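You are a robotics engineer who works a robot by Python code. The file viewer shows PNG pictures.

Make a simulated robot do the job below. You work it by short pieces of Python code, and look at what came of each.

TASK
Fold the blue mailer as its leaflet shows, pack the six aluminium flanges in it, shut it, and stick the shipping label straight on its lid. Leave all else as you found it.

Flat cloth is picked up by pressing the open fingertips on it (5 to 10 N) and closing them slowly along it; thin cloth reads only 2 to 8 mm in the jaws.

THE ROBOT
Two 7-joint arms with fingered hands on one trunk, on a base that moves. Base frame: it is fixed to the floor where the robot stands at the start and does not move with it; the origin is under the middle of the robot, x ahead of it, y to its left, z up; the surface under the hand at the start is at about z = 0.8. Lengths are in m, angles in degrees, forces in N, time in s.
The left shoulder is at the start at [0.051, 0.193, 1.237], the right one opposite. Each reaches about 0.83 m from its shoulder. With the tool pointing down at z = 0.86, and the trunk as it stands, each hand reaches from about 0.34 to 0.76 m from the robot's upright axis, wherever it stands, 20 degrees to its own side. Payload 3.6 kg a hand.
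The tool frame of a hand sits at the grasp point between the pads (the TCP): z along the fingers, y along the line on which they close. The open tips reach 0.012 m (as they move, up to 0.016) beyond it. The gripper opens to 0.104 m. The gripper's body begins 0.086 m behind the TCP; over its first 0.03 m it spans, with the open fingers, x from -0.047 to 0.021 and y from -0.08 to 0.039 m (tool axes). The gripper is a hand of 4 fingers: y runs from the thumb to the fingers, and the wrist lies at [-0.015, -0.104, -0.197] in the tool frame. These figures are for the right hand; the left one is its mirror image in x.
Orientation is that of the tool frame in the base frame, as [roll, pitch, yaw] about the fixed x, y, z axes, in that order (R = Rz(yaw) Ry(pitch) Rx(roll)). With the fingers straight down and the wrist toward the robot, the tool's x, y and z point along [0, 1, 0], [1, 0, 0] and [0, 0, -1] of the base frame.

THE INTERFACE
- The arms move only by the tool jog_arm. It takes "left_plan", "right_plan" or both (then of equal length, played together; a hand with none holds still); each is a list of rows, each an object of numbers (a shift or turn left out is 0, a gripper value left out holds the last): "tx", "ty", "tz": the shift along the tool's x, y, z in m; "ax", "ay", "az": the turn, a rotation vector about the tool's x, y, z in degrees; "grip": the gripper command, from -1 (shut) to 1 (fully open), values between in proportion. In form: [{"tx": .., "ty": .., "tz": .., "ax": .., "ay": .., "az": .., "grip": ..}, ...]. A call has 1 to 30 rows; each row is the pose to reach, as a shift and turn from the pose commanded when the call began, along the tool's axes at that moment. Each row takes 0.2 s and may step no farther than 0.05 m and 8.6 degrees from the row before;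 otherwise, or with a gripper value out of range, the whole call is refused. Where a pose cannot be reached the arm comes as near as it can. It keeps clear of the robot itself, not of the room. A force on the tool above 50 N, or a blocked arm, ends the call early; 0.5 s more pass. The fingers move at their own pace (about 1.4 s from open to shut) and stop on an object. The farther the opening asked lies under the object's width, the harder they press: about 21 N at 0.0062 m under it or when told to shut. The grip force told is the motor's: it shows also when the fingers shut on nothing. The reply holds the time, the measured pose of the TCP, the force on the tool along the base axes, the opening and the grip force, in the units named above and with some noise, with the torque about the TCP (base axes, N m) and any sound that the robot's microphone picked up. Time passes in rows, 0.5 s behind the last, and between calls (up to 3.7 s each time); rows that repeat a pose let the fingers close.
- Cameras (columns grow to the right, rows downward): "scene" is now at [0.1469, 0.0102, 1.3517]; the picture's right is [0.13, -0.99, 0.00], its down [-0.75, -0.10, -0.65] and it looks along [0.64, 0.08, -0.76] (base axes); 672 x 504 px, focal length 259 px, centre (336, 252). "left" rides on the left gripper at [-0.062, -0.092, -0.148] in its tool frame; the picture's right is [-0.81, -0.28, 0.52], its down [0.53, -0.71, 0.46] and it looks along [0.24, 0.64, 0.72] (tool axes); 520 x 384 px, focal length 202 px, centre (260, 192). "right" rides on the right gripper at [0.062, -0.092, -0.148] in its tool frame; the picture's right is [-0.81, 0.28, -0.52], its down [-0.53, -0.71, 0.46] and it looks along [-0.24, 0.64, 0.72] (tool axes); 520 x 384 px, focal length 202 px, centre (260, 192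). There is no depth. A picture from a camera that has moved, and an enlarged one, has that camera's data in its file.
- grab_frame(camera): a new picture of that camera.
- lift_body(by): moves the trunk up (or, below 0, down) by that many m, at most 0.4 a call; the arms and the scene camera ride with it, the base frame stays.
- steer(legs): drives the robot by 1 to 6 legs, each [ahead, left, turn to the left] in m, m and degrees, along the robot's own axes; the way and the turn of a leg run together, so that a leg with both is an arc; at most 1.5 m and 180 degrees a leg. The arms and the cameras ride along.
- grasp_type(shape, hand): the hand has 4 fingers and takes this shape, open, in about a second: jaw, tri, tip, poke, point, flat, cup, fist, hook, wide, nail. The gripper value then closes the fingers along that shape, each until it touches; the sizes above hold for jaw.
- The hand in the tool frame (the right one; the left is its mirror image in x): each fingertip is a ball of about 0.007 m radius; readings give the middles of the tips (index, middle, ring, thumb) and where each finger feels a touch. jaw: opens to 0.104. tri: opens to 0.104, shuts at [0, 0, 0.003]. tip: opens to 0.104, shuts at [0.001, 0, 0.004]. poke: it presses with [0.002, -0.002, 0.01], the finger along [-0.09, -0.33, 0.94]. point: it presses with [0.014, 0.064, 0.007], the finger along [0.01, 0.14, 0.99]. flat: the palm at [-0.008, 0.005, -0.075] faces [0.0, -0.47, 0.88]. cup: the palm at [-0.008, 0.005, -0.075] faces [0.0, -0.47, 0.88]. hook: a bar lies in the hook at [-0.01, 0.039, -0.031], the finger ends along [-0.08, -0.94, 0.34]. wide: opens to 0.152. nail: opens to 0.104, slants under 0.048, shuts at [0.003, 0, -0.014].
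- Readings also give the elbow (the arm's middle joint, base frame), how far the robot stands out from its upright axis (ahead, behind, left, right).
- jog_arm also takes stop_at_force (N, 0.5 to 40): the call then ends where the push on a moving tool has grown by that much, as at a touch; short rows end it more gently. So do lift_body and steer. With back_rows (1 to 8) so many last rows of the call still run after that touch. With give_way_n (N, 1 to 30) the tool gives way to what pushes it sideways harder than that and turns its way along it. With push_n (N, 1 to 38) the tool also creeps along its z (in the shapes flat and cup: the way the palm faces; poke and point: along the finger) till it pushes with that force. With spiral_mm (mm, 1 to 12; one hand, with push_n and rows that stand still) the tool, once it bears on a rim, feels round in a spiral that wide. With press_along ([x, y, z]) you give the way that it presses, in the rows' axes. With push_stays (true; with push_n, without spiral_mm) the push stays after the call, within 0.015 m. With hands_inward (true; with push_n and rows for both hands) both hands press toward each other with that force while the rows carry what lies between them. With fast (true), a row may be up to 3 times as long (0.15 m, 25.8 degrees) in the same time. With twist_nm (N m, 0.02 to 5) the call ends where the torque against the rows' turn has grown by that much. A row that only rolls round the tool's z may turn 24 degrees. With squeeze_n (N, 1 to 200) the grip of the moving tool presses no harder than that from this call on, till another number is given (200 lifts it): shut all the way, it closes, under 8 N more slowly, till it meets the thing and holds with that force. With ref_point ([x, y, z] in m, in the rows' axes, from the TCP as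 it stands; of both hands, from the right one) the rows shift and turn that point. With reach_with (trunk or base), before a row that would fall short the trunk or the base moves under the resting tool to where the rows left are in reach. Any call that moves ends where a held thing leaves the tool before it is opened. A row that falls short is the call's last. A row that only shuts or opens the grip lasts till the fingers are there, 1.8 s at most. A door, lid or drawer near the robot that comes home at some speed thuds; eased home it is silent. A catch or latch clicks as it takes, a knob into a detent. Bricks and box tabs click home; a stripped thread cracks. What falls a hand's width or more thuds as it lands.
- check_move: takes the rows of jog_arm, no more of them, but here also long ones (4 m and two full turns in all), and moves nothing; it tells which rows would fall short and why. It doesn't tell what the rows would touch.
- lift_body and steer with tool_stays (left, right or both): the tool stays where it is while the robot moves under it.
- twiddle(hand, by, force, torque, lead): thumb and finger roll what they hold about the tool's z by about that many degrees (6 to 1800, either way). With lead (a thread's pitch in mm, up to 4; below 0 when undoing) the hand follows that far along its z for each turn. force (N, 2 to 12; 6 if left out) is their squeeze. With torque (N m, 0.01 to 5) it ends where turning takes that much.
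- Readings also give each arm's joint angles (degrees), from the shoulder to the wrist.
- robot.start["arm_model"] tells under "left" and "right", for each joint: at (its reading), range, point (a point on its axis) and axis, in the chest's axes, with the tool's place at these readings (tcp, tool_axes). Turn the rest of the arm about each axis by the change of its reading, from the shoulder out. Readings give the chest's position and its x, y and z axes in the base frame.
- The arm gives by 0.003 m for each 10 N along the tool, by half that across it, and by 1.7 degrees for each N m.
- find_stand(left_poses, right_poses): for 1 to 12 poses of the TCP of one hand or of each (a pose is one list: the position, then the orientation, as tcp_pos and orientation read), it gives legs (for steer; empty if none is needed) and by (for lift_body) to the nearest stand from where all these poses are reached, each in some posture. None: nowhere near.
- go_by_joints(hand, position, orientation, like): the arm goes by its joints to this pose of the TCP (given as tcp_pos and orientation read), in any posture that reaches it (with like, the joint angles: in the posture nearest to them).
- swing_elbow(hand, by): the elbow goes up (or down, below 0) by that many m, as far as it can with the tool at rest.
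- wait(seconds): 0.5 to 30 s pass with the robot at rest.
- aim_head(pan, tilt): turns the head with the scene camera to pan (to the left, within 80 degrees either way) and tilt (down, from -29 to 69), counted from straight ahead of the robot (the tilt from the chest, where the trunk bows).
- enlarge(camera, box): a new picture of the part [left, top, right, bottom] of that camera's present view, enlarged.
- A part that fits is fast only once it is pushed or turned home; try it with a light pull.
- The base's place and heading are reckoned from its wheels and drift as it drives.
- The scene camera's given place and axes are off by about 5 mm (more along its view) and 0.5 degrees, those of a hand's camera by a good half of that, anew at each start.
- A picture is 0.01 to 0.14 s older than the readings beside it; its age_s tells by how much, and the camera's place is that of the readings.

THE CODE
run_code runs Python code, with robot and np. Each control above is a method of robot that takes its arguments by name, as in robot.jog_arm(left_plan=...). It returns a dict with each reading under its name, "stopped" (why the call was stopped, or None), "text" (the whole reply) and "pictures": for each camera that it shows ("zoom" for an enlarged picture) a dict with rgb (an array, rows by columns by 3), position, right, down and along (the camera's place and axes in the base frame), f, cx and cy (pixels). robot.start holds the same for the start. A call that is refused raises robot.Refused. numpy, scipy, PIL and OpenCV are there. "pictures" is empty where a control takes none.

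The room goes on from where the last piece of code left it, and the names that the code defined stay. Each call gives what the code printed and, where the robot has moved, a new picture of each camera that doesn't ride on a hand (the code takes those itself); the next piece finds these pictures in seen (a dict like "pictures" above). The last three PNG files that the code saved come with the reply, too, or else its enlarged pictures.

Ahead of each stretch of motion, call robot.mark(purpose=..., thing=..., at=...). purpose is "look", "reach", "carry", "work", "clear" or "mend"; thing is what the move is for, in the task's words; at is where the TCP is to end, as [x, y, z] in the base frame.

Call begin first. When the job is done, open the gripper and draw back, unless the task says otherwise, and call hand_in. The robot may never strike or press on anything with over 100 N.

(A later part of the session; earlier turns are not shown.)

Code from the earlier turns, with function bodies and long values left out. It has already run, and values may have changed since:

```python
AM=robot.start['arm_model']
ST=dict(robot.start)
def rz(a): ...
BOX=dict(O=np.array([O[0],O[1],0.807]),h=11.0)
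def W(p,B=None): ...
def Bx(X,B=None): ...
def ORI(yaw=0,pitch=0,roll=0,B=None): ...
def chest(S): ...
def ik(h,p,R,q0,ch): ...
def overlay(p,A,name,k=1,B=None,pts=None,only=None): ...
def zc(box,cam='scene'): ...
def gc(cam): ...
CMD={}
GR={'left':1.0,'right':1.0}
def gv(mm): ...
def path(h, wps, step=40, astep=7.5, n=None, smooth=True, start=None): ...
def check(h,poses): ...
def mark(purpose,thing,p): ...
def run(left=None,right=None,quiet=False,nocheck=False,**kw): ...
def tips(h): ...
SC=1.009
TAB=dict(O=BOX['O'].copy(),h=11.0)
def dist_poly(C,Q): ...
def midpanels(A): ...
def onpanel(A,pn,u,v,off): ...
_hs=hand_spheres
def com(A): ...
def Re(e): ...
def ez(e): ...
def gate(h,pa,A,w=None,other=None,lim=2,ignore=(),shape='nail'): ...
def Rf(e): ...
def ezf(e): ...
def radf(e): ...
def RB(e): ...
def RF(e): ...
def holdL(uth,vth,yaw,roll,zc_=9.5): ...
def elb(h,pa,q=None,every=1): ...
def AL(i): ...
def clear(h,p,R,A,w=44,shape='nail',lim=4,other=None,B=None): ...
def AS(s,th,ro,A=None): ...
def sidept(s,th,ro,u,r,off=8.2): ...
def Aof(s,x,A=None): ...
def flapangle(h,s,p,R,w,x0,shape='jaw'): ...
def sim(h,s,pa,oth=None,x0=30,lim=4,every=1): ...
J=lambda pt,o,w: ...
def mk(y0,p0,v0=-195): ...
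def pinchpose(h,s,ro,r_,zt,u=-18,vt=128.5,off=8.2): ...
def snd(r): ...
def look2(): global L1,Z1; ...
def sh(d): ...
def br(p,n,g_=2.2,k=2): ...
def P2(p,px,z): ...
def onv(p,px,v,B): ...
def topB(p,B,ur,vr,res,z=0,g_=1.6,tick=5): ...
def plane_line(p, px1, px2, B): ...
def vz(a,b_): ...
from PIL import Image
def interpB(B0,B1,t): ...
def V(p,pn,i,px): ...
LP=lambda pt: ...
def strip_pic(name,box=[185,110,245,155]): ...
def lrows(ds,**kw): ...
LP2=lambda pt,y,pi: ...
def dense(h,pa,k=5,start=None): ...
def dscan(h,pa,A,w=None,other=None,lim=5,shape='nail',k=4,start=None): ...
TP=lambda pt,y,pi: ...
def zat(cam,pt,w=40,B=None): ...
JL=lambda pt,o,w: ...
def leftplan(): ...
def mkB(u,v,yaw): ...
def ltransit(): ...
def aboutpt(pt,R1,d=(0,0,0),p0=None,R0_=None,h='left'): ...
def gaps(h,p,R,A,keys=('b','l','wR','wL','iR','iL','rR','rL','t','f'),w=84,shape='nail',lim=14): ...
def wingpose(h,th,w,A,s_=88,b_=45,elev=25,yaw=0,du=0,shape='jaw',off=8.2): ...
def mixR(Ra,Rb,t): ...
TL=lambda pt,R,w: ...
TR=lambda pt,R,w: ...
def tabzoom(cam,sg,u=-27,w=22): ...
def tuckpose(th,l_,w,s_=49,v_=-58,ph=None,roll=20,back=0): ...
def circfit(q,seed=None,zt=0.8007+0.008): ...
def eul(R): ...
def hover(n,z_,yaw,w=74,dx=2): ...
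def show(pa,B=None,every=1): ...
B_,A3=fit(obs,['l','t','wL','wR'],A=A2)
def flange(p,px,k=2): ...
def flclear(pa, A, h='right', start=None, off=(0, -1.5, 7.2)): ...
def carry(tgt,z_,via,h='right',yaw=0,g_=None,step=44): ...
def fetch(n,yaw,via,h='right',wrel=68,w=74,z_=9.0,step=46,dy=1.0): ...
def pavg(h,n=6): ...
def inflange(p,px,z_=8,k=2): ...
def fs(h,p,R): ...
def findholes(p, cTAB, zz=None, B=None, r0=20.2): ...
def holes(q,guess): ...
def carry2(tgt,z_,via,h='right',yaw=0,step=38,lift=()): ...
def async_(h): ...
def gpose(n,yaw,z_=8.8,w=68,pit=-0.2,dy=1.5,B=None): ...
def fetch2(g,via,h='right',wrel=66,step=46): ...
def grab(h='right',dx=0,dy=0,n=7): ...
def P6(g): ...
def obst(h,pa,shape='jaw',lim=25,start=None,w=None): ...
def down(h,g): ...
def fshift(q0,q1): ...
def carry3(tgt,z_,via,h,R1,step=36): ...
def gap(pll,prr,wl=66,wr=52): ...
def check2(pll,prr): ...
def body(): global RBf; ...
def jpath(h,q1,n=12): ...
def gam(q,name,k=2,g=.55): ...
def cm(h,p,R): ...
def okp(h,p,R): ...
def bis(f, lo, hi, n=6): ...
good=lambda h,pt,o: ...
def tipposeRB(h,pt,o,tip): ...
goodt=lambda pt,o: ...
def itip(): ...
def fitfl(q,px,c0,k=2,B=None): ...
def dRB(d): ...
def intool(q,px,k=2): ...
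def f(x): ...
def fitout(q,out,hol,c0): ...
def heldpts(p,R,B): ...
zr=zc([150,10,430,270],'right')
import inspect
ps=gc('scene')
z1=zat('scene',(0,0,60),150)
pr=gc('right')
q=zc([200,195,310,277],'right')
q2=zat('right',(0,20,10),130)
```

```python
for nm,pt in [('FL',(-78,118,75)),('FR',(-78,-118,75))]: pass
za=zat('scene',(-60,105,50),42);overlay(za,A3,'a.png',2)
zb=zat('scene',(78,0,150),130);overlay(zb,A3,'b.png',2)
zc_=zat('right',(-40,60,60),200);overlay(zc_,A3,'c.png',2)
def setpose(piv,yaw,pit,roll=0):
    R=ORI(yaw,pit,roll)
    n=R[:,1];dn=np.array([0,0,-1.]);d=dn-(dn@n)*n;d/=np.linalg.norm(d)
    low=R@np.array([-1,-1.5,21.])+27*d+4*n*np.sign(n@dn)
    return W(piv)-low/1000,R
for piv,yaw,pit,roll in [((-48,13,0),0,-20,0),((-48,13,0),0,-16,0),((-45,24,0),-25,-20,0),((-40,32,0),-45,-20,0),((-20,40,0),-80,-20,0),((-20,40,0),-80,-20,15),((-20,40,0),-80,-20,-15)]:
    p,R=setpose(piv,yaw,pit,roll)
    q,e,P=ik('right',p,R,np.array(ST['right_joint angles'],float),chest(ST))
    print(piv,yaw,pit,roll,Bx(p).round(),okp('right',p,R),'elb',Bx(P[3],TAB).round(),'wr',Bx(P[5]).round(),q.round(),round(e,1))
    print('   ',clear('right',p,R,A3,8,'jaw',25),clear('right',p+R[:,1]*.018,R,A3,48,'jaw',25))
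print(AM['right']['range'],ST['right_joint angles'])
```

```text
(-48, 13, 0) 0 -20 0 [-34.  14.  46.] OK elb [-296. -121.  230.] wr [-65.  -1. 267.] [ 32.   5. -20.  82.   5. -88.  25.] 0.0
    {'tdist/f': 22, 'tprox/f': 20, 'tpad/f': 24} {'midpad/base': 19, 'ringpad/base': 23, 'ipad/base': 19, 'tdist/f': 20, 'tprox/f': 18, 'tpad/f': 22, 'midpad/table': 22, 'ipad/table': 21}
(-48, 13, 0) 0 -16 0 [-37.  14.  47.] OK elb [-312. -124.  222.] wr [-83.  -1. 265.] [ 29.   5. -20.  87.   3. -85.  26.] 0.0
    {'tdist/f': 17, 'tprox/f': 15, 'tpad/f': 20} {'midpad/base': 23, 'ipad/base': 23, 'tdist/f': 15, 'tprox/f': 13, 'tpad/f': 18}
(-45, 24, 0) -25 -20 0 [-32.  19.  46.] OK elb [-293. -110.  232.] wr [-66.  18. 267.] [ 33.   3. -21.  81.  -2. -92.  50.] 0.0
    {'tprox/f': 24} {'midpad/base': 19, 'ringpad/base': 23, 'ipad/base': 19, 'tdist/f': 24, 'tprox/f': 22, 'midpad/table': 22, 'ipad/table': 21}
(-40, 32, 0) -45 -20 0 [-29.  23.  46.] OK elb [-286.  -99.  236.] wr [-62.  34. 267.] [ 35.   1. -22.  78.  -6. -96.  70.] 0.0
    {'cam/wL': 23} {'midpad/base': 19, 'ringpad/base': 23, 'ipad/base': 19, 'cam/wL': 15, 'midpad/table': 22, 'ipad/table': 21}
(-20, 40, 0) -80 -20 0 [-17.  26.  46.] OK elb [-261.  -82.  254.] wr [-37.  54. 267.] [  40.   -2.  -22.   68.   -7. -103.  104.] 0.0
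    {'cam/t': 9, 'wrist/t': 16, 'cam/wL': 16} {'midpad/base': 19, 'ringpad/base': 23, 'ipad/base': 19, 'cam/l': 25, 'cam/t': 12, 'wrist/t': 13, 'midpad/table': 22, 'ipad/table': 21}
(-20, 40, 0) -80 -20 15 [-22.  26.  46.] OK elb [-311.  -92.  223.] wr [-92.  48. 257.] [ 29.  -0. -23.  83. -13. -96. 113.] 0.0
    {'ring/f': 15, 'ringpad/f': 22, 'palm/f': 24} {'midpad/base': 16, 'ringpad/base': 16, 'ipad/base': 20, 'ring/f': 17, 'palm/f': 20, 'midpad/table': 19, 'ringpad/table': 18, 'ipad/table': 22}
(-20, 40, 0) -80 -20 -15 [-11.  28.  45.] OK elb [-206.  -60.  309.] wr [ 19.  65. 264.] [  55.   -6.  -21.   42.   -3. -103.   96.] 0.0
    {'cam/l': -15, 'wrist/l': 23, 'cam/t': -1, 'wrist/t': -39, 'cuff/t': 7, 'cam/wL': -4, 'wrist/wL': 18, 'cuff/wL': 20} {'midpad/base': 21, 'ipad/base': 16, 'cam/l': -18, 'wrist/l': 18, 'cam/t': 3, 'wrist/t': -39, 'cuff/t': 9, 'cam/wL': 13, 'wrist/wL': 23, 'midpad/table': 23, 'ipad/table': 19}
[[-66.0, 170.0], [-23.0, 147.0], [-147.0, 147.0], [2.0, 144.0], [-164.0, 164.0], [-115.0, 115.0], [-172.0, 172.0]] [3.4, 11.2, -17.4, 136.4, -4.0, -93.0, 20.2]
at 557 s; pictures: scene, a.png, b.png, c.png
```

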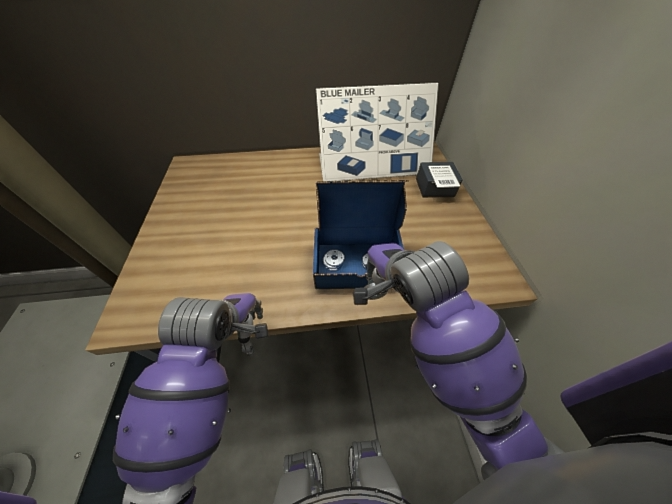

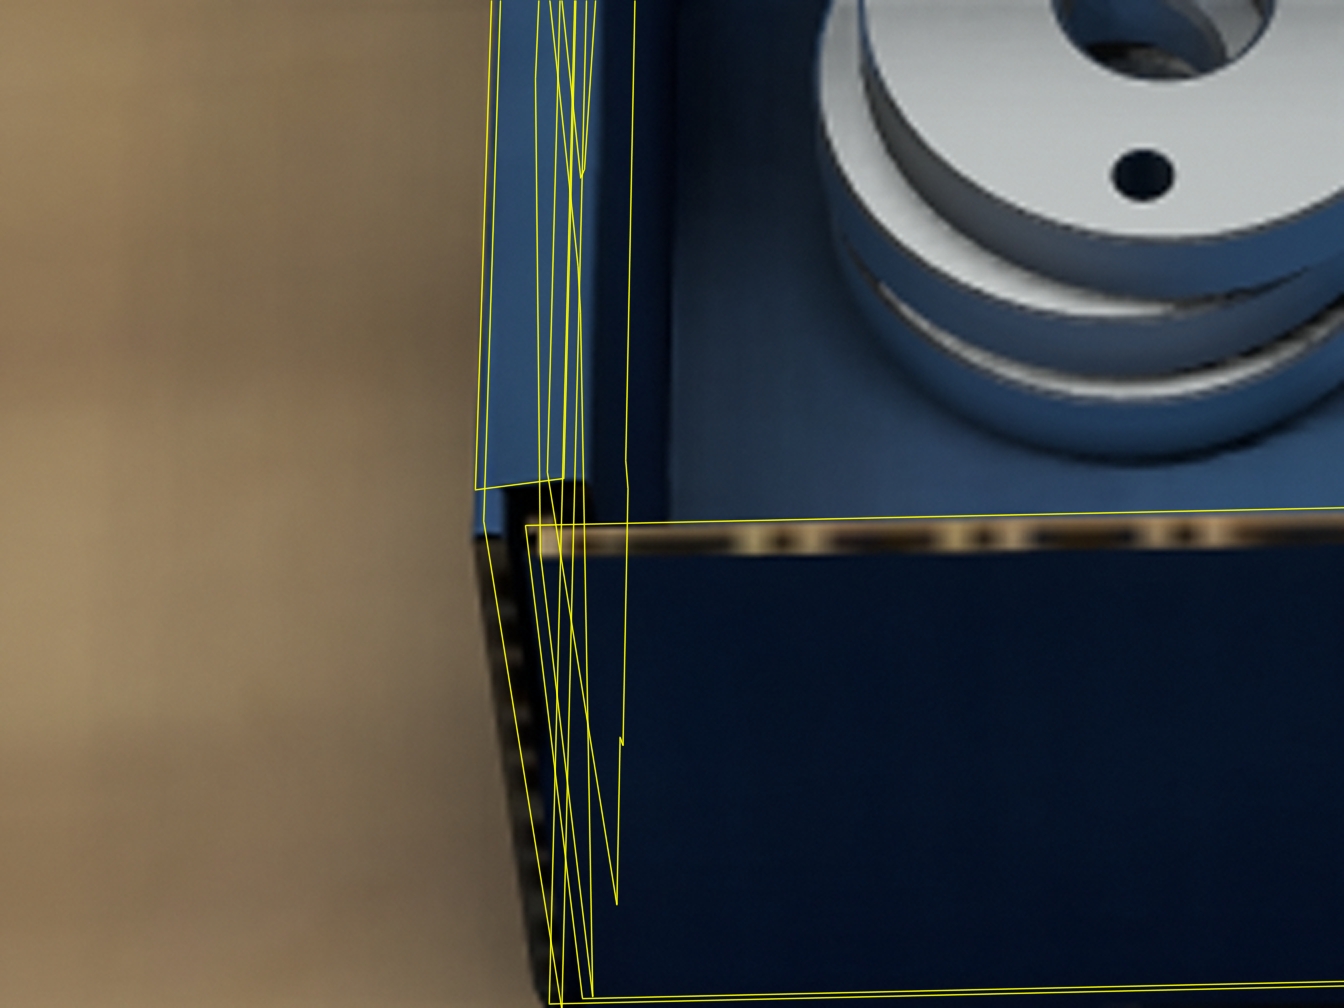

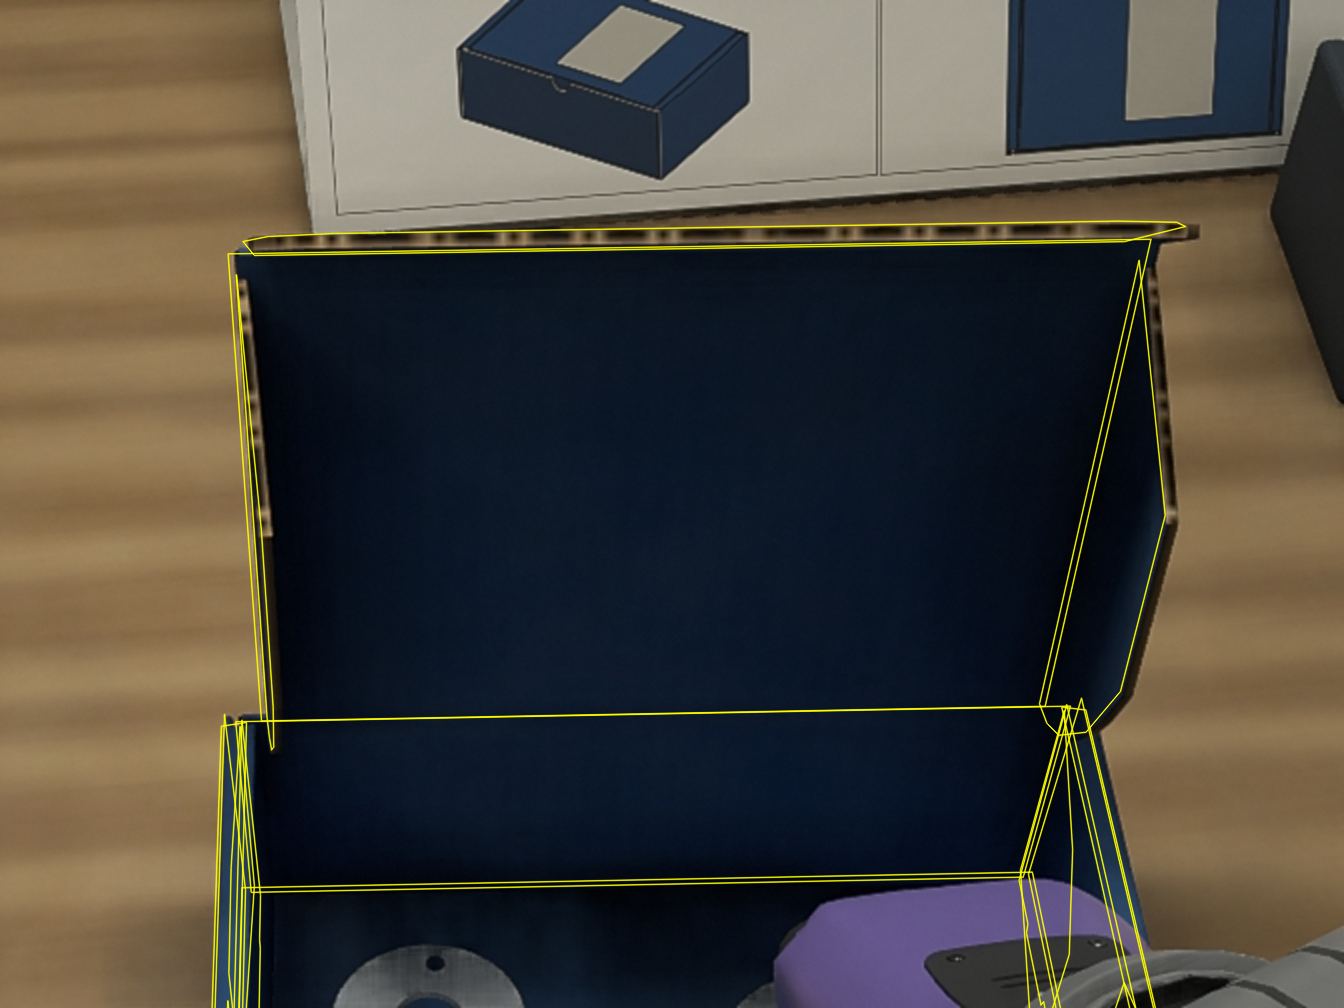

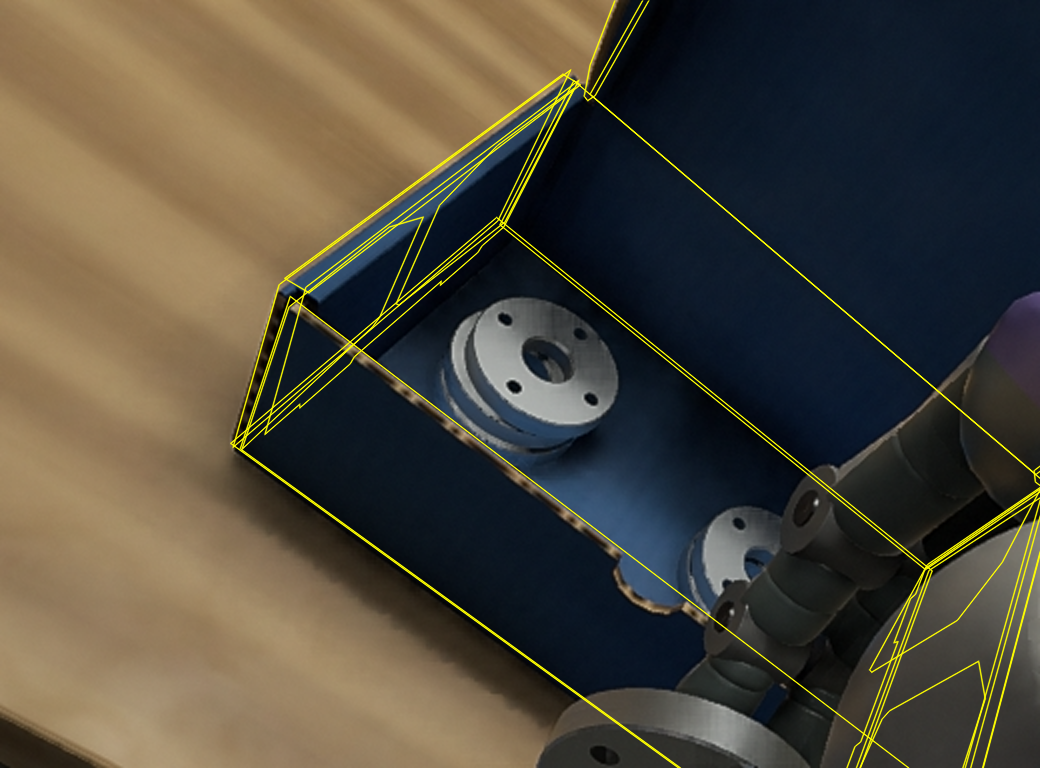

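```python
BOX['O']=W((-0.5,-1.5,0))
pS,RS=setpose((-48,13,0),0,-22)
p0,R0_=CMD['right'];print(Bx(p0),eul(R0_),GR)
wp=[(W((-85,12,148)),mixR(R0_,RS,.5)),(W((-42,13,128)),mixR(R0_,RS,.9)),(pS+[0,0,.045],RS),(pS+[0,0,.010],RS)]
pa=path('right',wp,step=26,astep=5)
pa=[(p0+(pa[0][0]-p0)*.4,mixR(R0_,pa[0][1],.4),GR['right'])]+pa
show(pa);dscan('right',pa,A3,8,lim=25,shape='jaw');print(check('right',pa))
m=[]
for p,R,g_ in dense('right',pa,4):
    C=heldpts(p,R,BOX);m.append(round(dist_poly(C,midpanels(A3)['f']).min()-5))
print(m)
```

```text
[-156.1935  -17.7913  149.6755] [179.93352774434143, 0.09501605571986405, 101.6187719529791] {'left': 0.34615384615384626, 'right': -1.0}
0 [-147.  -12.  150.] z [-0.02 -0.   -1.  ] y [ 0.99  0.1  -0.02] w 0
1 [-133.   -4.  150.] z [-0.06 -0.   -1.  ] y [ 0.99  0.09 -0.06] w 0
2 [-110.    6.  149.] z [-0.12 -0.01 -0.99] y [ 0.99  0.07 -0.12] w 0
3 [-87.  12. 148.] z [-0.18 -0.01 -0.98] y [ 0.98  0.05 -0.18] w 0
4 [-62.  13. 142.] z [-0.26 -0.   -0.97] y [ 0.97  0.03 -0.26] w 0
5 [-42.  13. 128.] z [-0.34 -0.   -0.94] y [ 0.94  0.01 -0.34] w 0
6 [-34.  14. 106.] z [-0.36 -0.   -0.93] y [ 0.93  0.   -0.36] w 0
7 [-32.  14.  80.] z [-0.37  0.   -0.93] y [ 0.93  0.   -0.37] w 0
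8 [-32.  14.  55.] z [-0.37  0.   -0.93] y [ 0.93  0.   -0.37] w 0
right 9 rows {'tdist/f': (24, 7.75), 'tprox/f': (24, 8.0)}
every row is in reach
[78, 76, 74, 72, 69, 67, 64, 61, 57, 52, 48, 44, 40, 36, 33, 29, 25, 22, 19, 18, 16, 14, 14, 16, 15, 16, 18, 20, 20, 20, 21, 21, 21, 21, 21, 21]
at 557 s; pictures: scene
```

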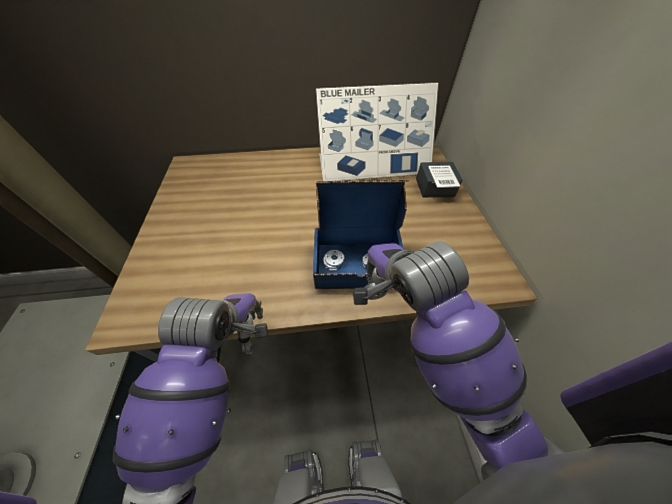

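```python
mark('carry','aluminium flange',pS)
r=run(right=pa);snd(r)
q=zat('right',(-40,13,20),130);gam(q,'a.png',2,.7)
print(ST['right_fingertips'])
if not r['stopped'] and ST['right_grip_width']>0.003:
    r=run(right=[(pS+[0,0,.004],RS,-1),(pS,RS,-1),(pS-[0,0,.003],RS,-1)],stop_at_force=1.5);snd(r)
    q=zat('right',(-40,13,20),130);gam(q,'b.png',2,.7)
```

```text
> right joints allow a turn about the tool's z of: [80.0, -90.0]
  > stops so far: 3, the hardest at 62 N
right B [-32.3  14.7  55. ] F [-0.7  1.  -0.3] w 0.0042 gf 10.6 err [ 0.1  0.7 -0.4] 0.3 elb [-297. -153.  249.] {'touch': [[0.0094, 0.0034, 0.0029], [-0.0088, 0.0028, 0.0041], None, [0.0001, -0.0059, 0.0031]]}
SOUND: []
[[0.009, 0.0079, 0.0036], [-0.009, 0.0073, 0.004], [-0.0249, -0.0042, -0.0657], [0.0004, -0.0113, 0.0023]]
STOPPED: stopped in row 3 (right hand): the force on the tool changed by as much as was asked; the commanded pose now lies on the row's line, as far along as the tool got
  > right joints allow a turn about the tool's z of: [80.0, -90.0]
  > stops so far: 3, the hardest at 62 N
  > stopped in row 3 (right hand): the force on the tool changed by as much as was asked; the commanded pose now lies on the row's line, as far along as the tool got
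right B [-32.1  14.2  44.7] F [-0.2 -0.3  0.5] w 0.0042 gf 10.7 err [0. 0. 0.] 0.0 elb [-300. -153.  245.] {'touch': [[0.0101, 0.0029, 0.0029], [-0.0086, 0.0028, 0.0039], None, [-0.0002, -0.0055, 0.0027]]}
SOUND: []
at 561 s; pictures: scene, a.png, b.png
```

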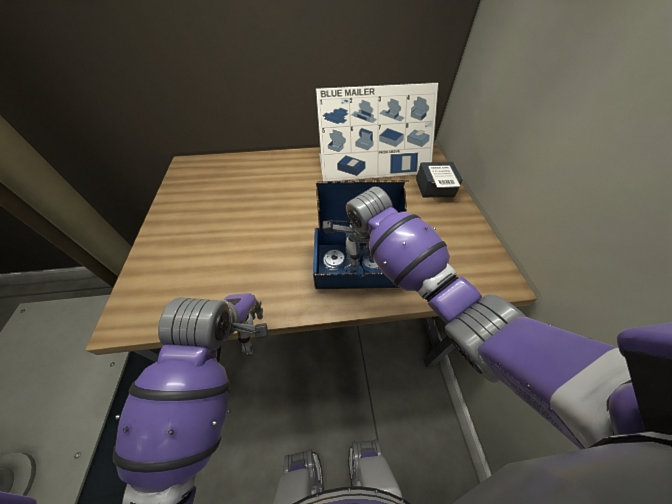

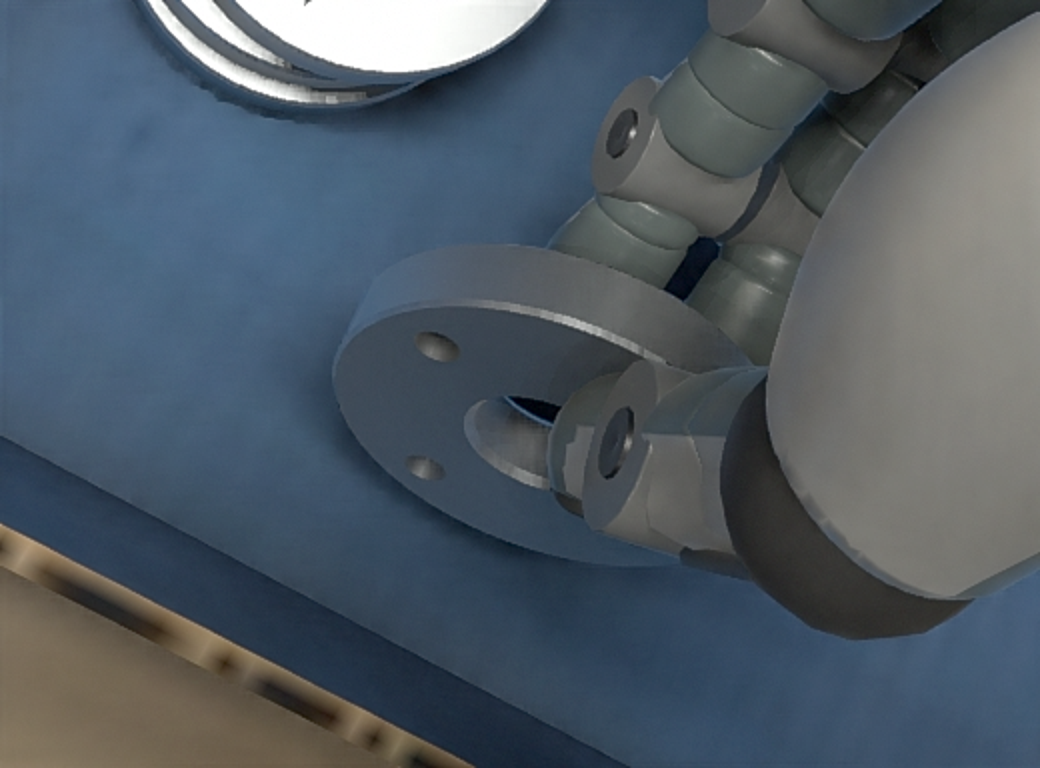

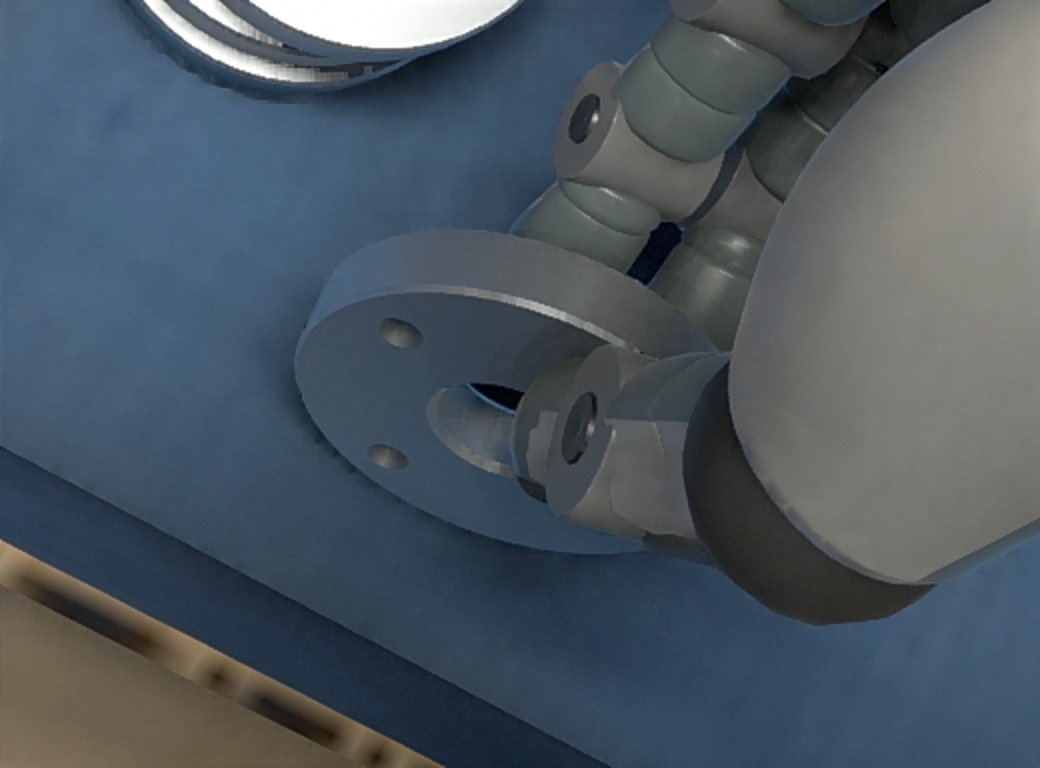

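```python
async_('right');p,R=CMD['right']
pa=[(p+R[:,1]*d/1000,R,gv(w)) for w,d in [(10,0),(16,3),(22,7),(28,11),(34,15),(40,19),(44,23)]]
dscan('right',pa,A3,lim=22,shape='jaw')
mark('clear','aluminium flange',pa[-1][0])
r=run(right=pa);snd(r)
q=zat('right',(-20,13,10),150);gam(q,'a.png',2,.7)
q=zat('scene',(-10,13,10),90);gam(q,'b.png',2,.7)
```

```text
right 7 rows {'ipad/base': (14, 6.0), 'midpad/base': (15, 5.75), 'wrist/t': (12, 6.0), 'ipad/table': (16, 6.0), 'midpad/table': (17, 5.75), 'ringpad/base': (18, 6.0), 'iprox/l': (19, 6.0), 'ringpad/table': (21, 5.75), 'iprox/b': (20, 6.0), 'ring/b': (20, 6.0), 'ring/l': (20, 6.0), 'mid/b': (22, 6.0)}
  > right joints allow a turn about the tool's z of: [60.0, -70.0]
  > stops so far: 3, the hardest at 62 N
right B [-10.9  14.9  35.9] F [-0.8  1.4 -0.2] w 0.0413 gf 0.0 err [-0.7  0.4  0.6] 0.1 elb [-286. -144.  257.] {}
SOUND: []
at 563 s; pictures: scene, a.png, b.png
```

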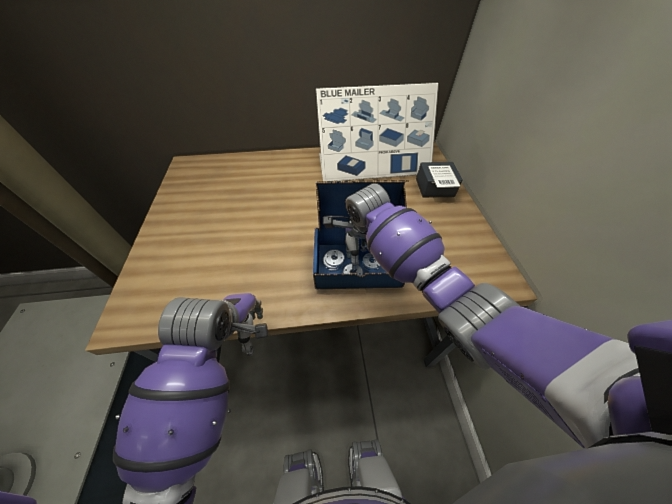

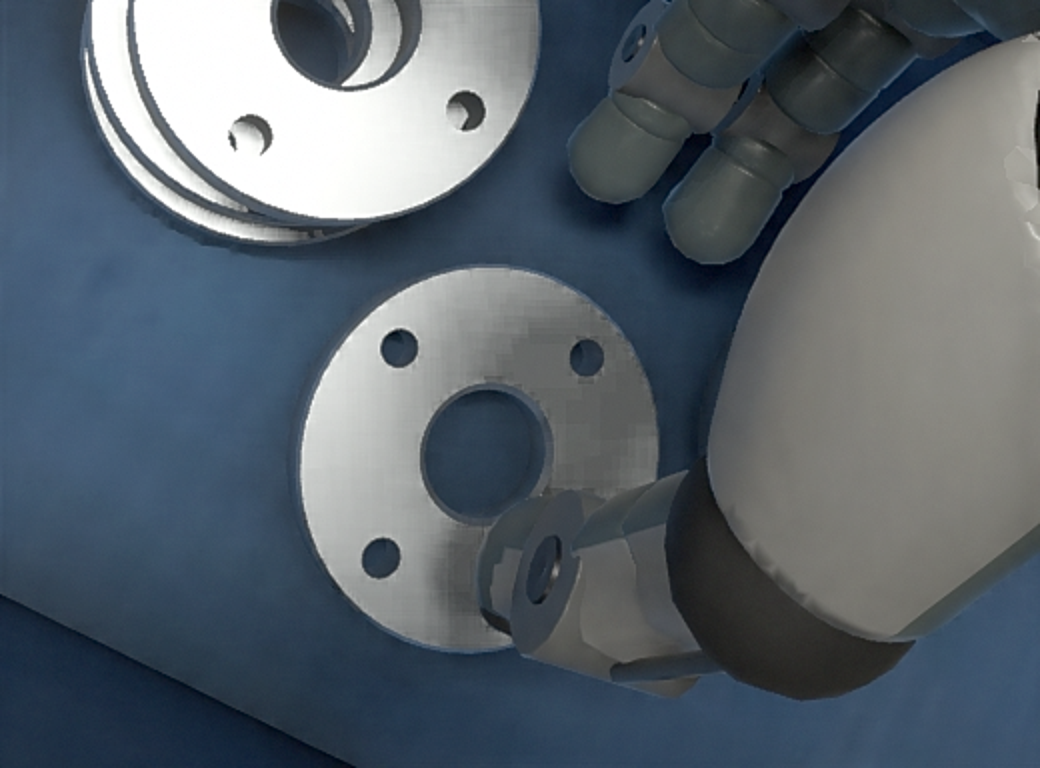

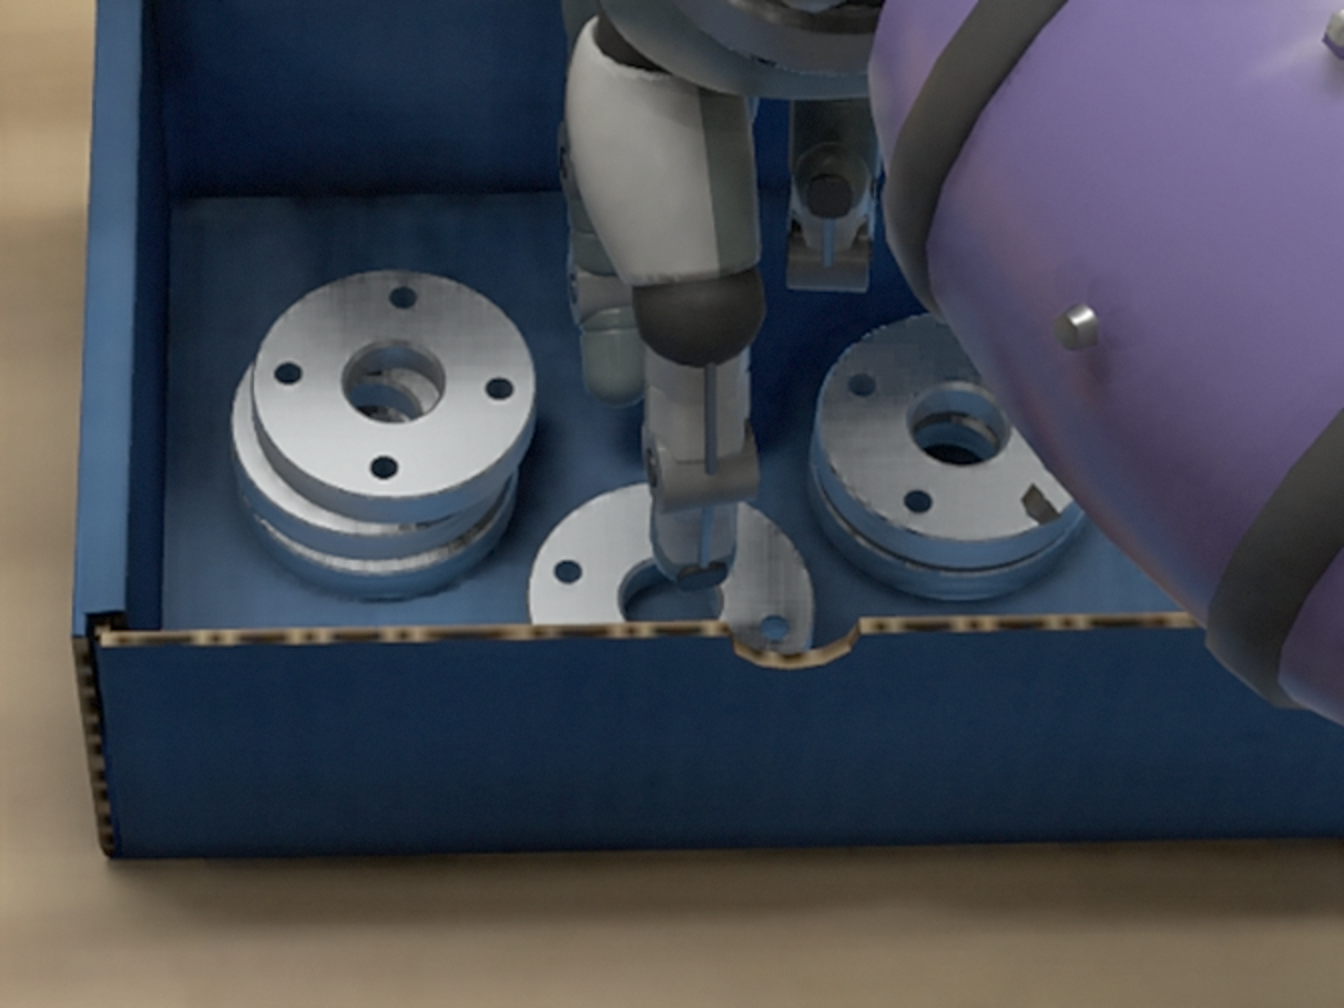

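```python
print(ST['left_fingertips'],ST['right_fingertips'],SC)
def AA(l,t): a=dict(A3);a['l']=l;a['t']=t;return a
for l,t in [(-4.6,53),(45,61),(55,90),(60,104),(63,106),(70,106),(90,90),(90,88)]:
    a=AA(l,t);print(l,t,'K',onpanel(a,'l',299,0,0).round(1),'tip',onpanel(a,'t',368,0,0).round(1),'tip outer',onpanel(a,'t',368,0,1).round(1),'H',onpanel(a,'l',151.5,0,0).round(1))
print('front top',onpanel(A3,'f',-150.5,0,0),onpanel(A3,'f',-150.5,0,-1),'back outer',onpanel(A3,'b',140,0,1))
def rstop(phi,v=0,zf=60,yaw=0,uf=86.5,w=104):
    R=ORI(yaw,phi);return (W((uf,v,zf))-R@np.array([0,w/2+7,3.5])/1000,R,gv(w))
qr=np.array(ST['right_joint angles'],float);ql=np.array(ST['left_joint angles'],float)
for yaw in (0,25,45):
  for phi in (-48,-42,-35,-10):
    p,R,g_=rstop(phi,0,60,yaw);q,e,P=ik('right',p,R,qr,chest(ST))
    print(yaw,phi,Bx(p).round(),okp('right',p,R),'thumb',Bx(p+R@np.array([0,-.059,.002])).round(),'elb',Bx(P[3],TAB).round(),'wr',Bx(P[5],TAB).round(),q.round(),round(e,1))
tl=np.array(ST['left_fingertips'])[:2].mean(0)
def ltuck(l,t,d,pit,v=0,yaw=0,off=8):
    R=ORI(yaw,pit);return (W(onpanel(AA(l,t),'t',299+d,v,off))-R@tl,R,GR['left'])
for yaw in (0,-25):
  for l,t,d,pit in [(-4.6,53,57,30),(45,61,50,30),(63,106,43,35),(63,106,43,50)]:
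    p,R,g_=ltuck(l,t,d,pit,0,yaw);q,e,P=ik('left',p,R,ql,chest(ST))
    print(yaw,l,t,pit,Bx(p).round(),okp('left',p,R),'elb',Bx(P[3],TAB).round(),'wr',Bx(P[5],TAB).round(),q.round(),round(e,1),clear('left',p,R,AA(l,t),70,'jaw',10))
```

```text
[[-0.0096, 0.0417, 0.0038], [0.0101, 0.042, 0.0038], [0.0243, -0.0064, -0.0564], [0.0, -0.0424, 0.0027]] [[0.0098, 0.0284, 0.0036], [-0.0092, 0.0296, 0.0046], [-0.0247, -0.0069, -0.0554], [-0.0005, -0.0299, 0.0027]] 1.009
-4.6 53 K [ 87.7   0.  222.6] tip [ 35.2   0.  268.4] tip outer [ 35.9   0.  269.1] H [77.   0.  74.2]
45 61 K [-29.1   0.  178.5] tip [-95.9   0.  158.7] tip outer [-96.2   0.  159.7] H [77.   0.  74.2]
55 90 K [-45.6   0.  158.5] tip [-85.    0.  101.1] tip outer [-85.9   0.  101.6] H [77.   0.  74.2]
60 104 K [-52.5   0.  147.4] tip [-71.1   0.   80.4] tip outer [-72.1   0.   80.6] H [77.   0.  74.2]
63 106 K [-56.2   0.  140.6] tip [-68.8   0.   72.1] tip outer [-69.8   0.   72.3] H [77.   0.  74.2]
70 106 K [-63.3   0.  123.8] tip [-67.5   0.   54.3] tip outer [-68.5   0.   54.4] H [77.   0.  74.2]
90 90 K [-71.8   0.   72.9] tip [-71.2   0.    3.2] tip outer [-72.2   0.    3.2] H [77.   0.  74.2]
90 88 K [-71.8   0.   72.9] tip [-73.6   0.    3.3] tip outer [-74.6   0.    3.3] H [77.   0.  74.2]
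front top [-77.693    0.      73.1525] [-76.693    0.      73.1525] back outer [78.1382  0.     62.5643]
0 -48 [ 50.   0. 106.] tr-0.1 thumb [  9.   0. 149.] elb [-148.  -85.  412.] wr [128. -66. 327.] [ 77.  -0. -33.  11.  33. -82.  13.] 22.9
0 -42 [ 45.   0. 102.] tr-0.1 thumb [ -0.  -0. 140.] elb [-149.  -83.  409.] wr [126. -61. 321.] [ 76.  -1. -32.  11.  30. -80.  13.] 7.0
0 -35 [40. -0. 97.] OK thumb [ -9.  -0. 129.] elb [-176. -119.  348.] wr [106. -57. 318.] [ 64.   6. -31.  39.  28. -87.  21.] 0.0
0 -10 [29. -0. 74.] OK thumb [-29.  -0.  82.] elb [-264. -165.  257.] wr [ -1. -47. 286.] [ 40.  14. -30.  79.  12. -78.  32.] 0.0
25 -48 [ 53. -16. 106.] tr-0.15 thumb [ 16. -33. 149.] elb [-148.  -77.  413.] wr [127. -49. 328.] [ 77.  -2. -35.  11.  30. -82. -10.] 26.3
25 -42 [ 49. -18. 102.] tr-0.1 thumb [  8. -37. 140.] elb [-149.  -80.  410.] wr [126. -56. 323.] [ 77.  -1. -32.  11.  29. -80. -11.] 10.6
25 -35 [ 45. -20.  97.] OK thumb [ -0. -40. 129.] elb [-169. -115.  360.] wr [113. -65. 318.] [ 67.   5. -31.  34.  29. -85.  -7.] 0.0
25 -10 [ 34. -24.  74.] OK thumb [-19. -49.  82.] elb [-263. -190.  265.] wr [  12. -101.  286.] [ 41.  18. -27.  76.  28. -72.   1.] 0.0
45 -48 [ 60. -26. 106.] tr-0.15 thumb [ 31. -55. 149.] elb [-149.  -70.  413.] wr [125. -36. 328.] [ 77.  -3. -35.  11.  26. -81. -29.] 26.0
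45 -42 [ 57. -29. 102.] tr-0.1 thumb [ 25. -61. 140.] elb [-149.  -77.  411.] wr [126. -50. 324.] [ 77.  -2. -33.  11.  28. -79. -30.] 12.3
45 -35 [ 54. -33.  97.] OK thumb [ 19. -68. 129.] elb [-160. -105.  378.] wr [121. -68. 318.] [ 70.   3. -31.  25.  30. -81. -29.] 0.0
45 -10 [ 46. -41.  74.] OK thumb [  5. -82.  82.] elb [-245. -197.  283.] wr [  38. -136.  286.] [ 46.  20. -26.  67.  42. -71. -26.] 0.0
0 -4.6 53 30 [ 11.  -0. 249.] tr-0.05 elb [-345.  150.  240.] wr [-136.   -5.  367.] [ 26. -22. -36.  96. -39. -62.  29.] 0.0 {'idist/t': 9, 'ipad/t': 0, 'imid/t': 9, 'ringpad/t': 2, 'midpad/t': 1}
0 45 61 30 [-118.   -0.  154.] tr-0.1 elb [-498.  169.  215.] wr [-265.    8.  273.] [ -5. -17. -42. 107. -57. -48.  36.] 0.0 {'midpad/t': 1, 'ringpad/t': 5, 'ipad/t': 0}
0 63 106 35 [-108.   -0.   78.] OK elb [-498.  176.  212.] wr [-265.    8.  180.] [ -5. -16. -37.  91. -78. -33.  62.] 0.0 {'idist/t': 7, 'ipad/t': 0, 'imid/t': 7, 'ringpad/t': 3, 'mid/t': 7, 'midpad/t': 0}
0 63 106 50 [-102.   -0.   70.] OK elb [-483.  193.  205.] wr [-278.    9.  117.] [  -2.  -13.  -39.   78. -119.  -36.  107.] 0.0 {'midpad/t': 0, 'ringpad/t': 4, 'ipad/t': 0}
-25 -4.6 53 30 [ 15.  16. 249.] tr-0.05 elb [-326.  202.  229.] wr [-99.  87. 367.] [ 28. -12. -26. 102.   2. -58.  -4.] 0.0 {'idist/t': 8, 'ipad/t': -2, 'imid/t': 8, 'ringpad/t': 10, 'midpad/t': 4}
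-25 45 61 30 [-114.   16.  154.] tr-0.1 elb [-482.  217.  199.] wr [-228.   99.  273.] [ -2.  -9. -30. 116.  -4. -44.  -9.] 0.0 {'midpad/t': 0, 'ringpad/t': 2, 'ipad/t': 1}
-25 63 106 35 [-105.   15.   78.] OK elb [-490.  224.  199.] wr [-227.  103.  180.] [ -3.  -8. -26. 100.   6. -21. -19.] 0.0 {'idist/t': 9, 'ipad/t': 3, 'imid/t': 9, 'ringpad/t': -7, 'ring/t': -2, 'mid/t': 2, 'midpad/t': -4}
-25 63 106 50 [-99.  12.  70.] OK elb [-480.  248.  194.] wr [-238.  109.  117.] [ -1.  -3. -29.  87. -19.   7.  12.] 0.0 {'ipad/t': 3, 'ringpad/t': -8, 'ring/t': 2, 'mid/t': 6, 'midpad/t': -4}
at 563 s; pictures: scene
```

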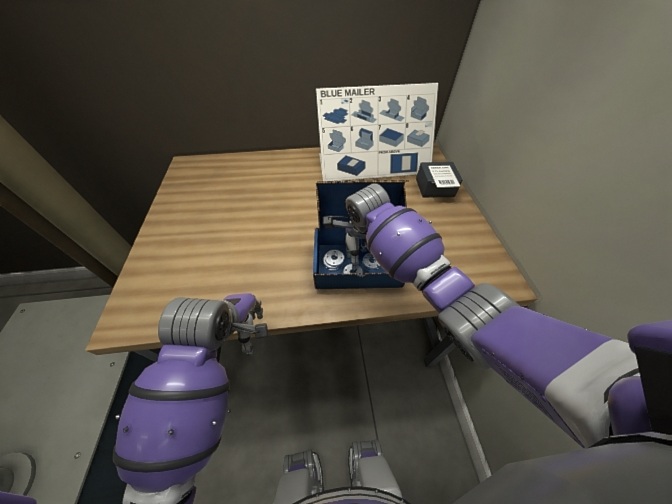

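```python
async_('left');async_('right')
p0,R0_=CMD['right'];pl0,Rl0=CMD['left'];print(Bx(pl0),Bx(p0))
Rw=ORI(0,-22)
prr=path('right',[(W((-34,12,80)),R0_,gv(44)),(W((-52,-15,126)),Rw,gv(44)),(W((-55,-110,140)),Rw,gv(60)),(W((-30,-185,148)),Rw,gv(90)),(W((10,-205,150)),ORI(0,-26),gv(104))],step=30)
pre=ltuck(-4.6,53,57,30,0,0,off=16)
pll=path('left',[(W((-160,275,110)),mixR(Rl0,pre[1],.15)),(W((-110,215,210)),mixR(Rl0,pre[1],.6)),(W((-25,110,282)),pre[1]),(pre[0]+rz(BOX['h'])@np.array([4,18,16])/1000,pre[1]),pre],step=34)
print(len(prr),len(pll));show(prr,every=2);show(pll,every=2)
dscan('right',prr,A3,lim=18,shape='jaw');dscan('left',pll,A3,lim=18,shape='jaw');gap(pll,prr,70,80);print(check2(pll,prr))
def ph1(n=14,l1=57,t1=60):
    out=[]
    for s in np.linspace(0,1,n+1):
        e=s*s*(3-2*s)*.5+s*.5
        l=-4.6+(l1+4.6)*e;t=53+(t1-53)*min(1,e*1.6)**.7;d=57-7*np.radians(l+4.6+t-53)
        out.append(((l,t,d),ltuck(l,t,d,30)))
    return out
P1=ph1();print(check2(pll+[x[1] for x in P1],prr))
q=elb('left',pll+[x[1] for x in P1],every=4);q=elb('right',prr,every=3)
```

```text
[-212.7601  249.1783   58.7334] [-10.244   13.8809  35.915 ]
11 15
0 [-26.  14.  62.] z [-0.38  0.   -0.93] y [ 0.93  0.   -0.38] w 44
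2 [-49.  -4. 117.] z [-0.38  0.   -0.93] y [ 0.93  0.   -0.38] w 44
4 [-54. -53. 134.] z [-0.37  0.   -0.93] y [ 0.93  0.   -0.37] w 51
6 [ -55. -115.  141.] z [-0.37  0.   -0.93] y [ 0.93  0.   -0.37] w 62
8 [ -37. -175.  147.] z [-0.37  0.   -0.93] y [ 0.93  0.   -0.37] w 84
10 [  10. -205.  150.] z [-0.44  0.   -0.9 ] y [ 0.9  -0.   -0.44] w 104
0 [-188.  266.   79.] z [-0.14 -0.02 -0.99] y [ 0.99  0.06 -0.14] w 70
2 [-151.  272.  125.] z [-0.03 -0.01 -1.  ] y [ 1.    0.05 -0.03] w 70
4 [-127.  241.  179.] z [ 0.13 -0.01 -0.99] y [0.99 0.03 0.13] w 70
6 [-99. 202. 224.] z [ 0.28 -0.   -0.96] y [0.96 0.02 0.28] w 70
8 [-62. 160. 263.] z [ 0.39 -0.   -0.92] y [0.92 0.01 0.39] w 70
10 [-26. 111. 282.] z [ 0.5   0.   -0.87] y [0.87 0.   0.5 ] w 70
12 [ 11.  53. 278.] z [ 0.5  -0.   -0.87] y [ 0.87 -0.    0.5 ] w 70
14 [ 17.  -0. 255.] z [ 0.5  -0.   -0.87] y [ 0.87 -0.    0.5 ] w 70
right 11 rows {'wrist/t': (15, -0.75), 'tdist/f': (16, 0.0), 'tpad/f': (12, 0.5), 'ring/wR': (2, 4.75), 'palm/wR': (14, 4.5), 'mid/wR': (3, 5.25), 'imid/wR': (4, 6.0), 'iprox/wR': (3, 6.0)}
left 15 rows {'midpad/t': (9, 14.0), 'ipad/t': (8, 14.0), 'ringpad/t': (10, 14.0), 'idist/t': (17, 14.0), 'imid/t': (17, 14.0)}
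gap [192, 183, 178, 180, 187, 196, 202, 209, 215, 217, 217, 187, 155, 125, 99]
every row is in reach
left fingertips at the last pose, as now bent (base frame): [[0.581, 0.153, 1.076], [0.58, 0.171, 1.076], [0.506, 0.179, 1.103], [0.507, 0.154, 1.034]]
right fingertips at the last pose, as now bent (base frame): [[0.577, -0.036, 0.936], [0.579, -0.054, 0.936], [0.574, -0.07, 1.006], [0.526, -0.05, 0.963]]
every row is in reach
left fingertips at the last pose, as now bent (base frame): [[0.432, 0.138, 0.942], [0.43, 0.156, 0.942], [0.356, 0.165, 0.969], [0.357, 0.14, 0.9]]
right fingertips at the last pose, as now bent (base frame): [[0.577, -0.036, 0.936], [0.579, -0.054, 0.936], [0.574, -0.07, 1.006], [0.526, -0.05, 0.963]]
[-467.  314.  194.] [-197.  267.  289.] 0.0 [  1.   7.  -8. 124.   3. -86.   8.]
[-421.  298.  194.] [-192.  241.  361.] 0.0 [  9.   5. -12. 132.  -1. -87.   9.]
[-368.  249.  204.] [-178.  159.  404.] 0.0 [ 19.  -4. -25. 128. -16. -81.  14.]
[-320.  196.  233.] [-131.   49.  397.] 0.0 [ 30. -13. -35. 106. -29. -70.  26.]
[-336.  171.  235.] [-145.   -4.  365.] 0.0 [ 27. -17. -41.  97. -38. -66.  34.]
[-395.  173.  216.] [-199.    1.  342.] 0.0 [ 15. -16. -43. 106. -44. -64.  33.]
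[-463.  183.  207.] [-251.    6.  294.] 0.0 [  3. -14. -45. 108. -52. -56.  37.]
[-496.  195.  206.] [-278.    9.  247.] 0.0 [ -4. -12. -45. 105. -59. -49.  45.]
[-267. -158.  253.] [ -8. -33. 285.] 0.0 [ 39.  13. -30.  80.  17. -89.  33.]
[-281. -194.  254.] [-40. -68. 351.] 0.0 [  37.   19.  -26.   98.   22. -102.   33.]
[-307. -249.  264.] [ -50. -158.  363.] 0.0 [  33.   29.  -17.  102.   30. -101.   26.]
[-293. -274.  289.] [ -17. -240.  371.] 0.0 [ 38.  34. -12.  89.  35. -98.  15.]
at 563 s; pictures: scene
```

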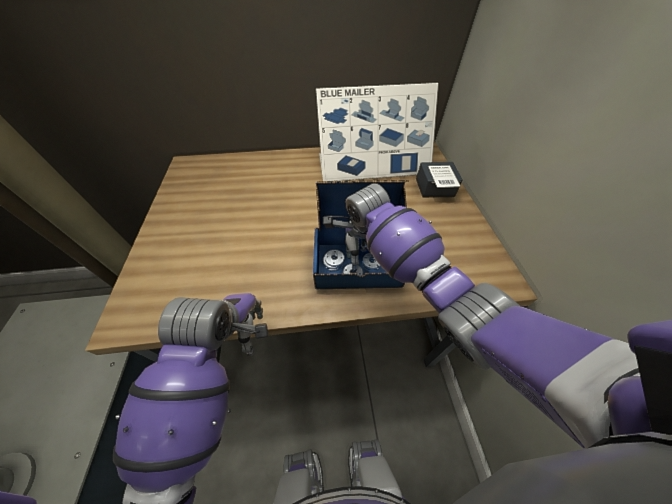

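```python
prr=path('right',[(W((-31,12,82)),R0_,gv(42)),(W((-46,-5,122)),Rw,gv(42)),(W((-72,-70,140)),ORI(0,-18),gv(44)),(W((-70,-150,146)),ORI(0,-18),gv(60)),(W((-35,-198,150)),Rw,gv(90)),(W((10,-208,150)),ORI(0,-26),gv(104))],n=15)
res=dscan('right',prr,A3,lim=22,shape='jaw');g0=gap(pll,prr,70,80);c=check2(pll,prr);print(c[:40]);obst('right',prr)
if min(v_[0] for v_ in res.values())>=12 and c.startswith('every'):
    mark('reach','mailer lid (tuck flap)',pre[0])
    r=run(left=pll,right=prr,nocheck=True,squeeze_n=200);snd(r)
    z1=zat('scene',(0,0,120),170);overlay(z1,A3,'a.png',2)
    pl=gc('left');overlay(pl,A3,'b.png',2,only=['t','l'],pts=list(tips('left')))
    pr=gc('right');overlay(pr,A3,'c.png',2,only=['t','l','wR','sR','f'],pts=list(tips('left')))
```

```text
right 15 rows {'midpad/base': (21, -0.75), 'ipad/base': (20, -0.75), 'wrist/t': (14, -0.75), 'tdist/f': (19, 0.25), 'tpad/f': (16, 0.75)}
gap [192, 188, 179, 172, 162, 154, 147, 144, 141, 137, 130, 125, 113, 106, 102]
every row is in reach
left fingertips at
right obst {}
  > left joints allow a turn about the tool's z of: [180.0, -40.0]
  > right joints allow a turn about the tool's z of: [60.0, -60.0]
  > stops so far: 3, the hardest at 62 N
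left B [ 17.   -0.2 254.7] F [-0.1  0.6 -0.2] w 0.0688 gf 0.1 err [ 0.3  0.1 -0.1] 0.4 elb [-302.  254.  277.] {}
right B [   7.8 -208.4  149.5] F [-0.2  0.1  0.7] w 0.0944 gf 0.1 err [-2.2 -0.4 -0.5] 0.5 elb [-283. -265.  310.] {}
SOUND: []
at 569 s; pictures: scene, a.png, b.png, c.png
```

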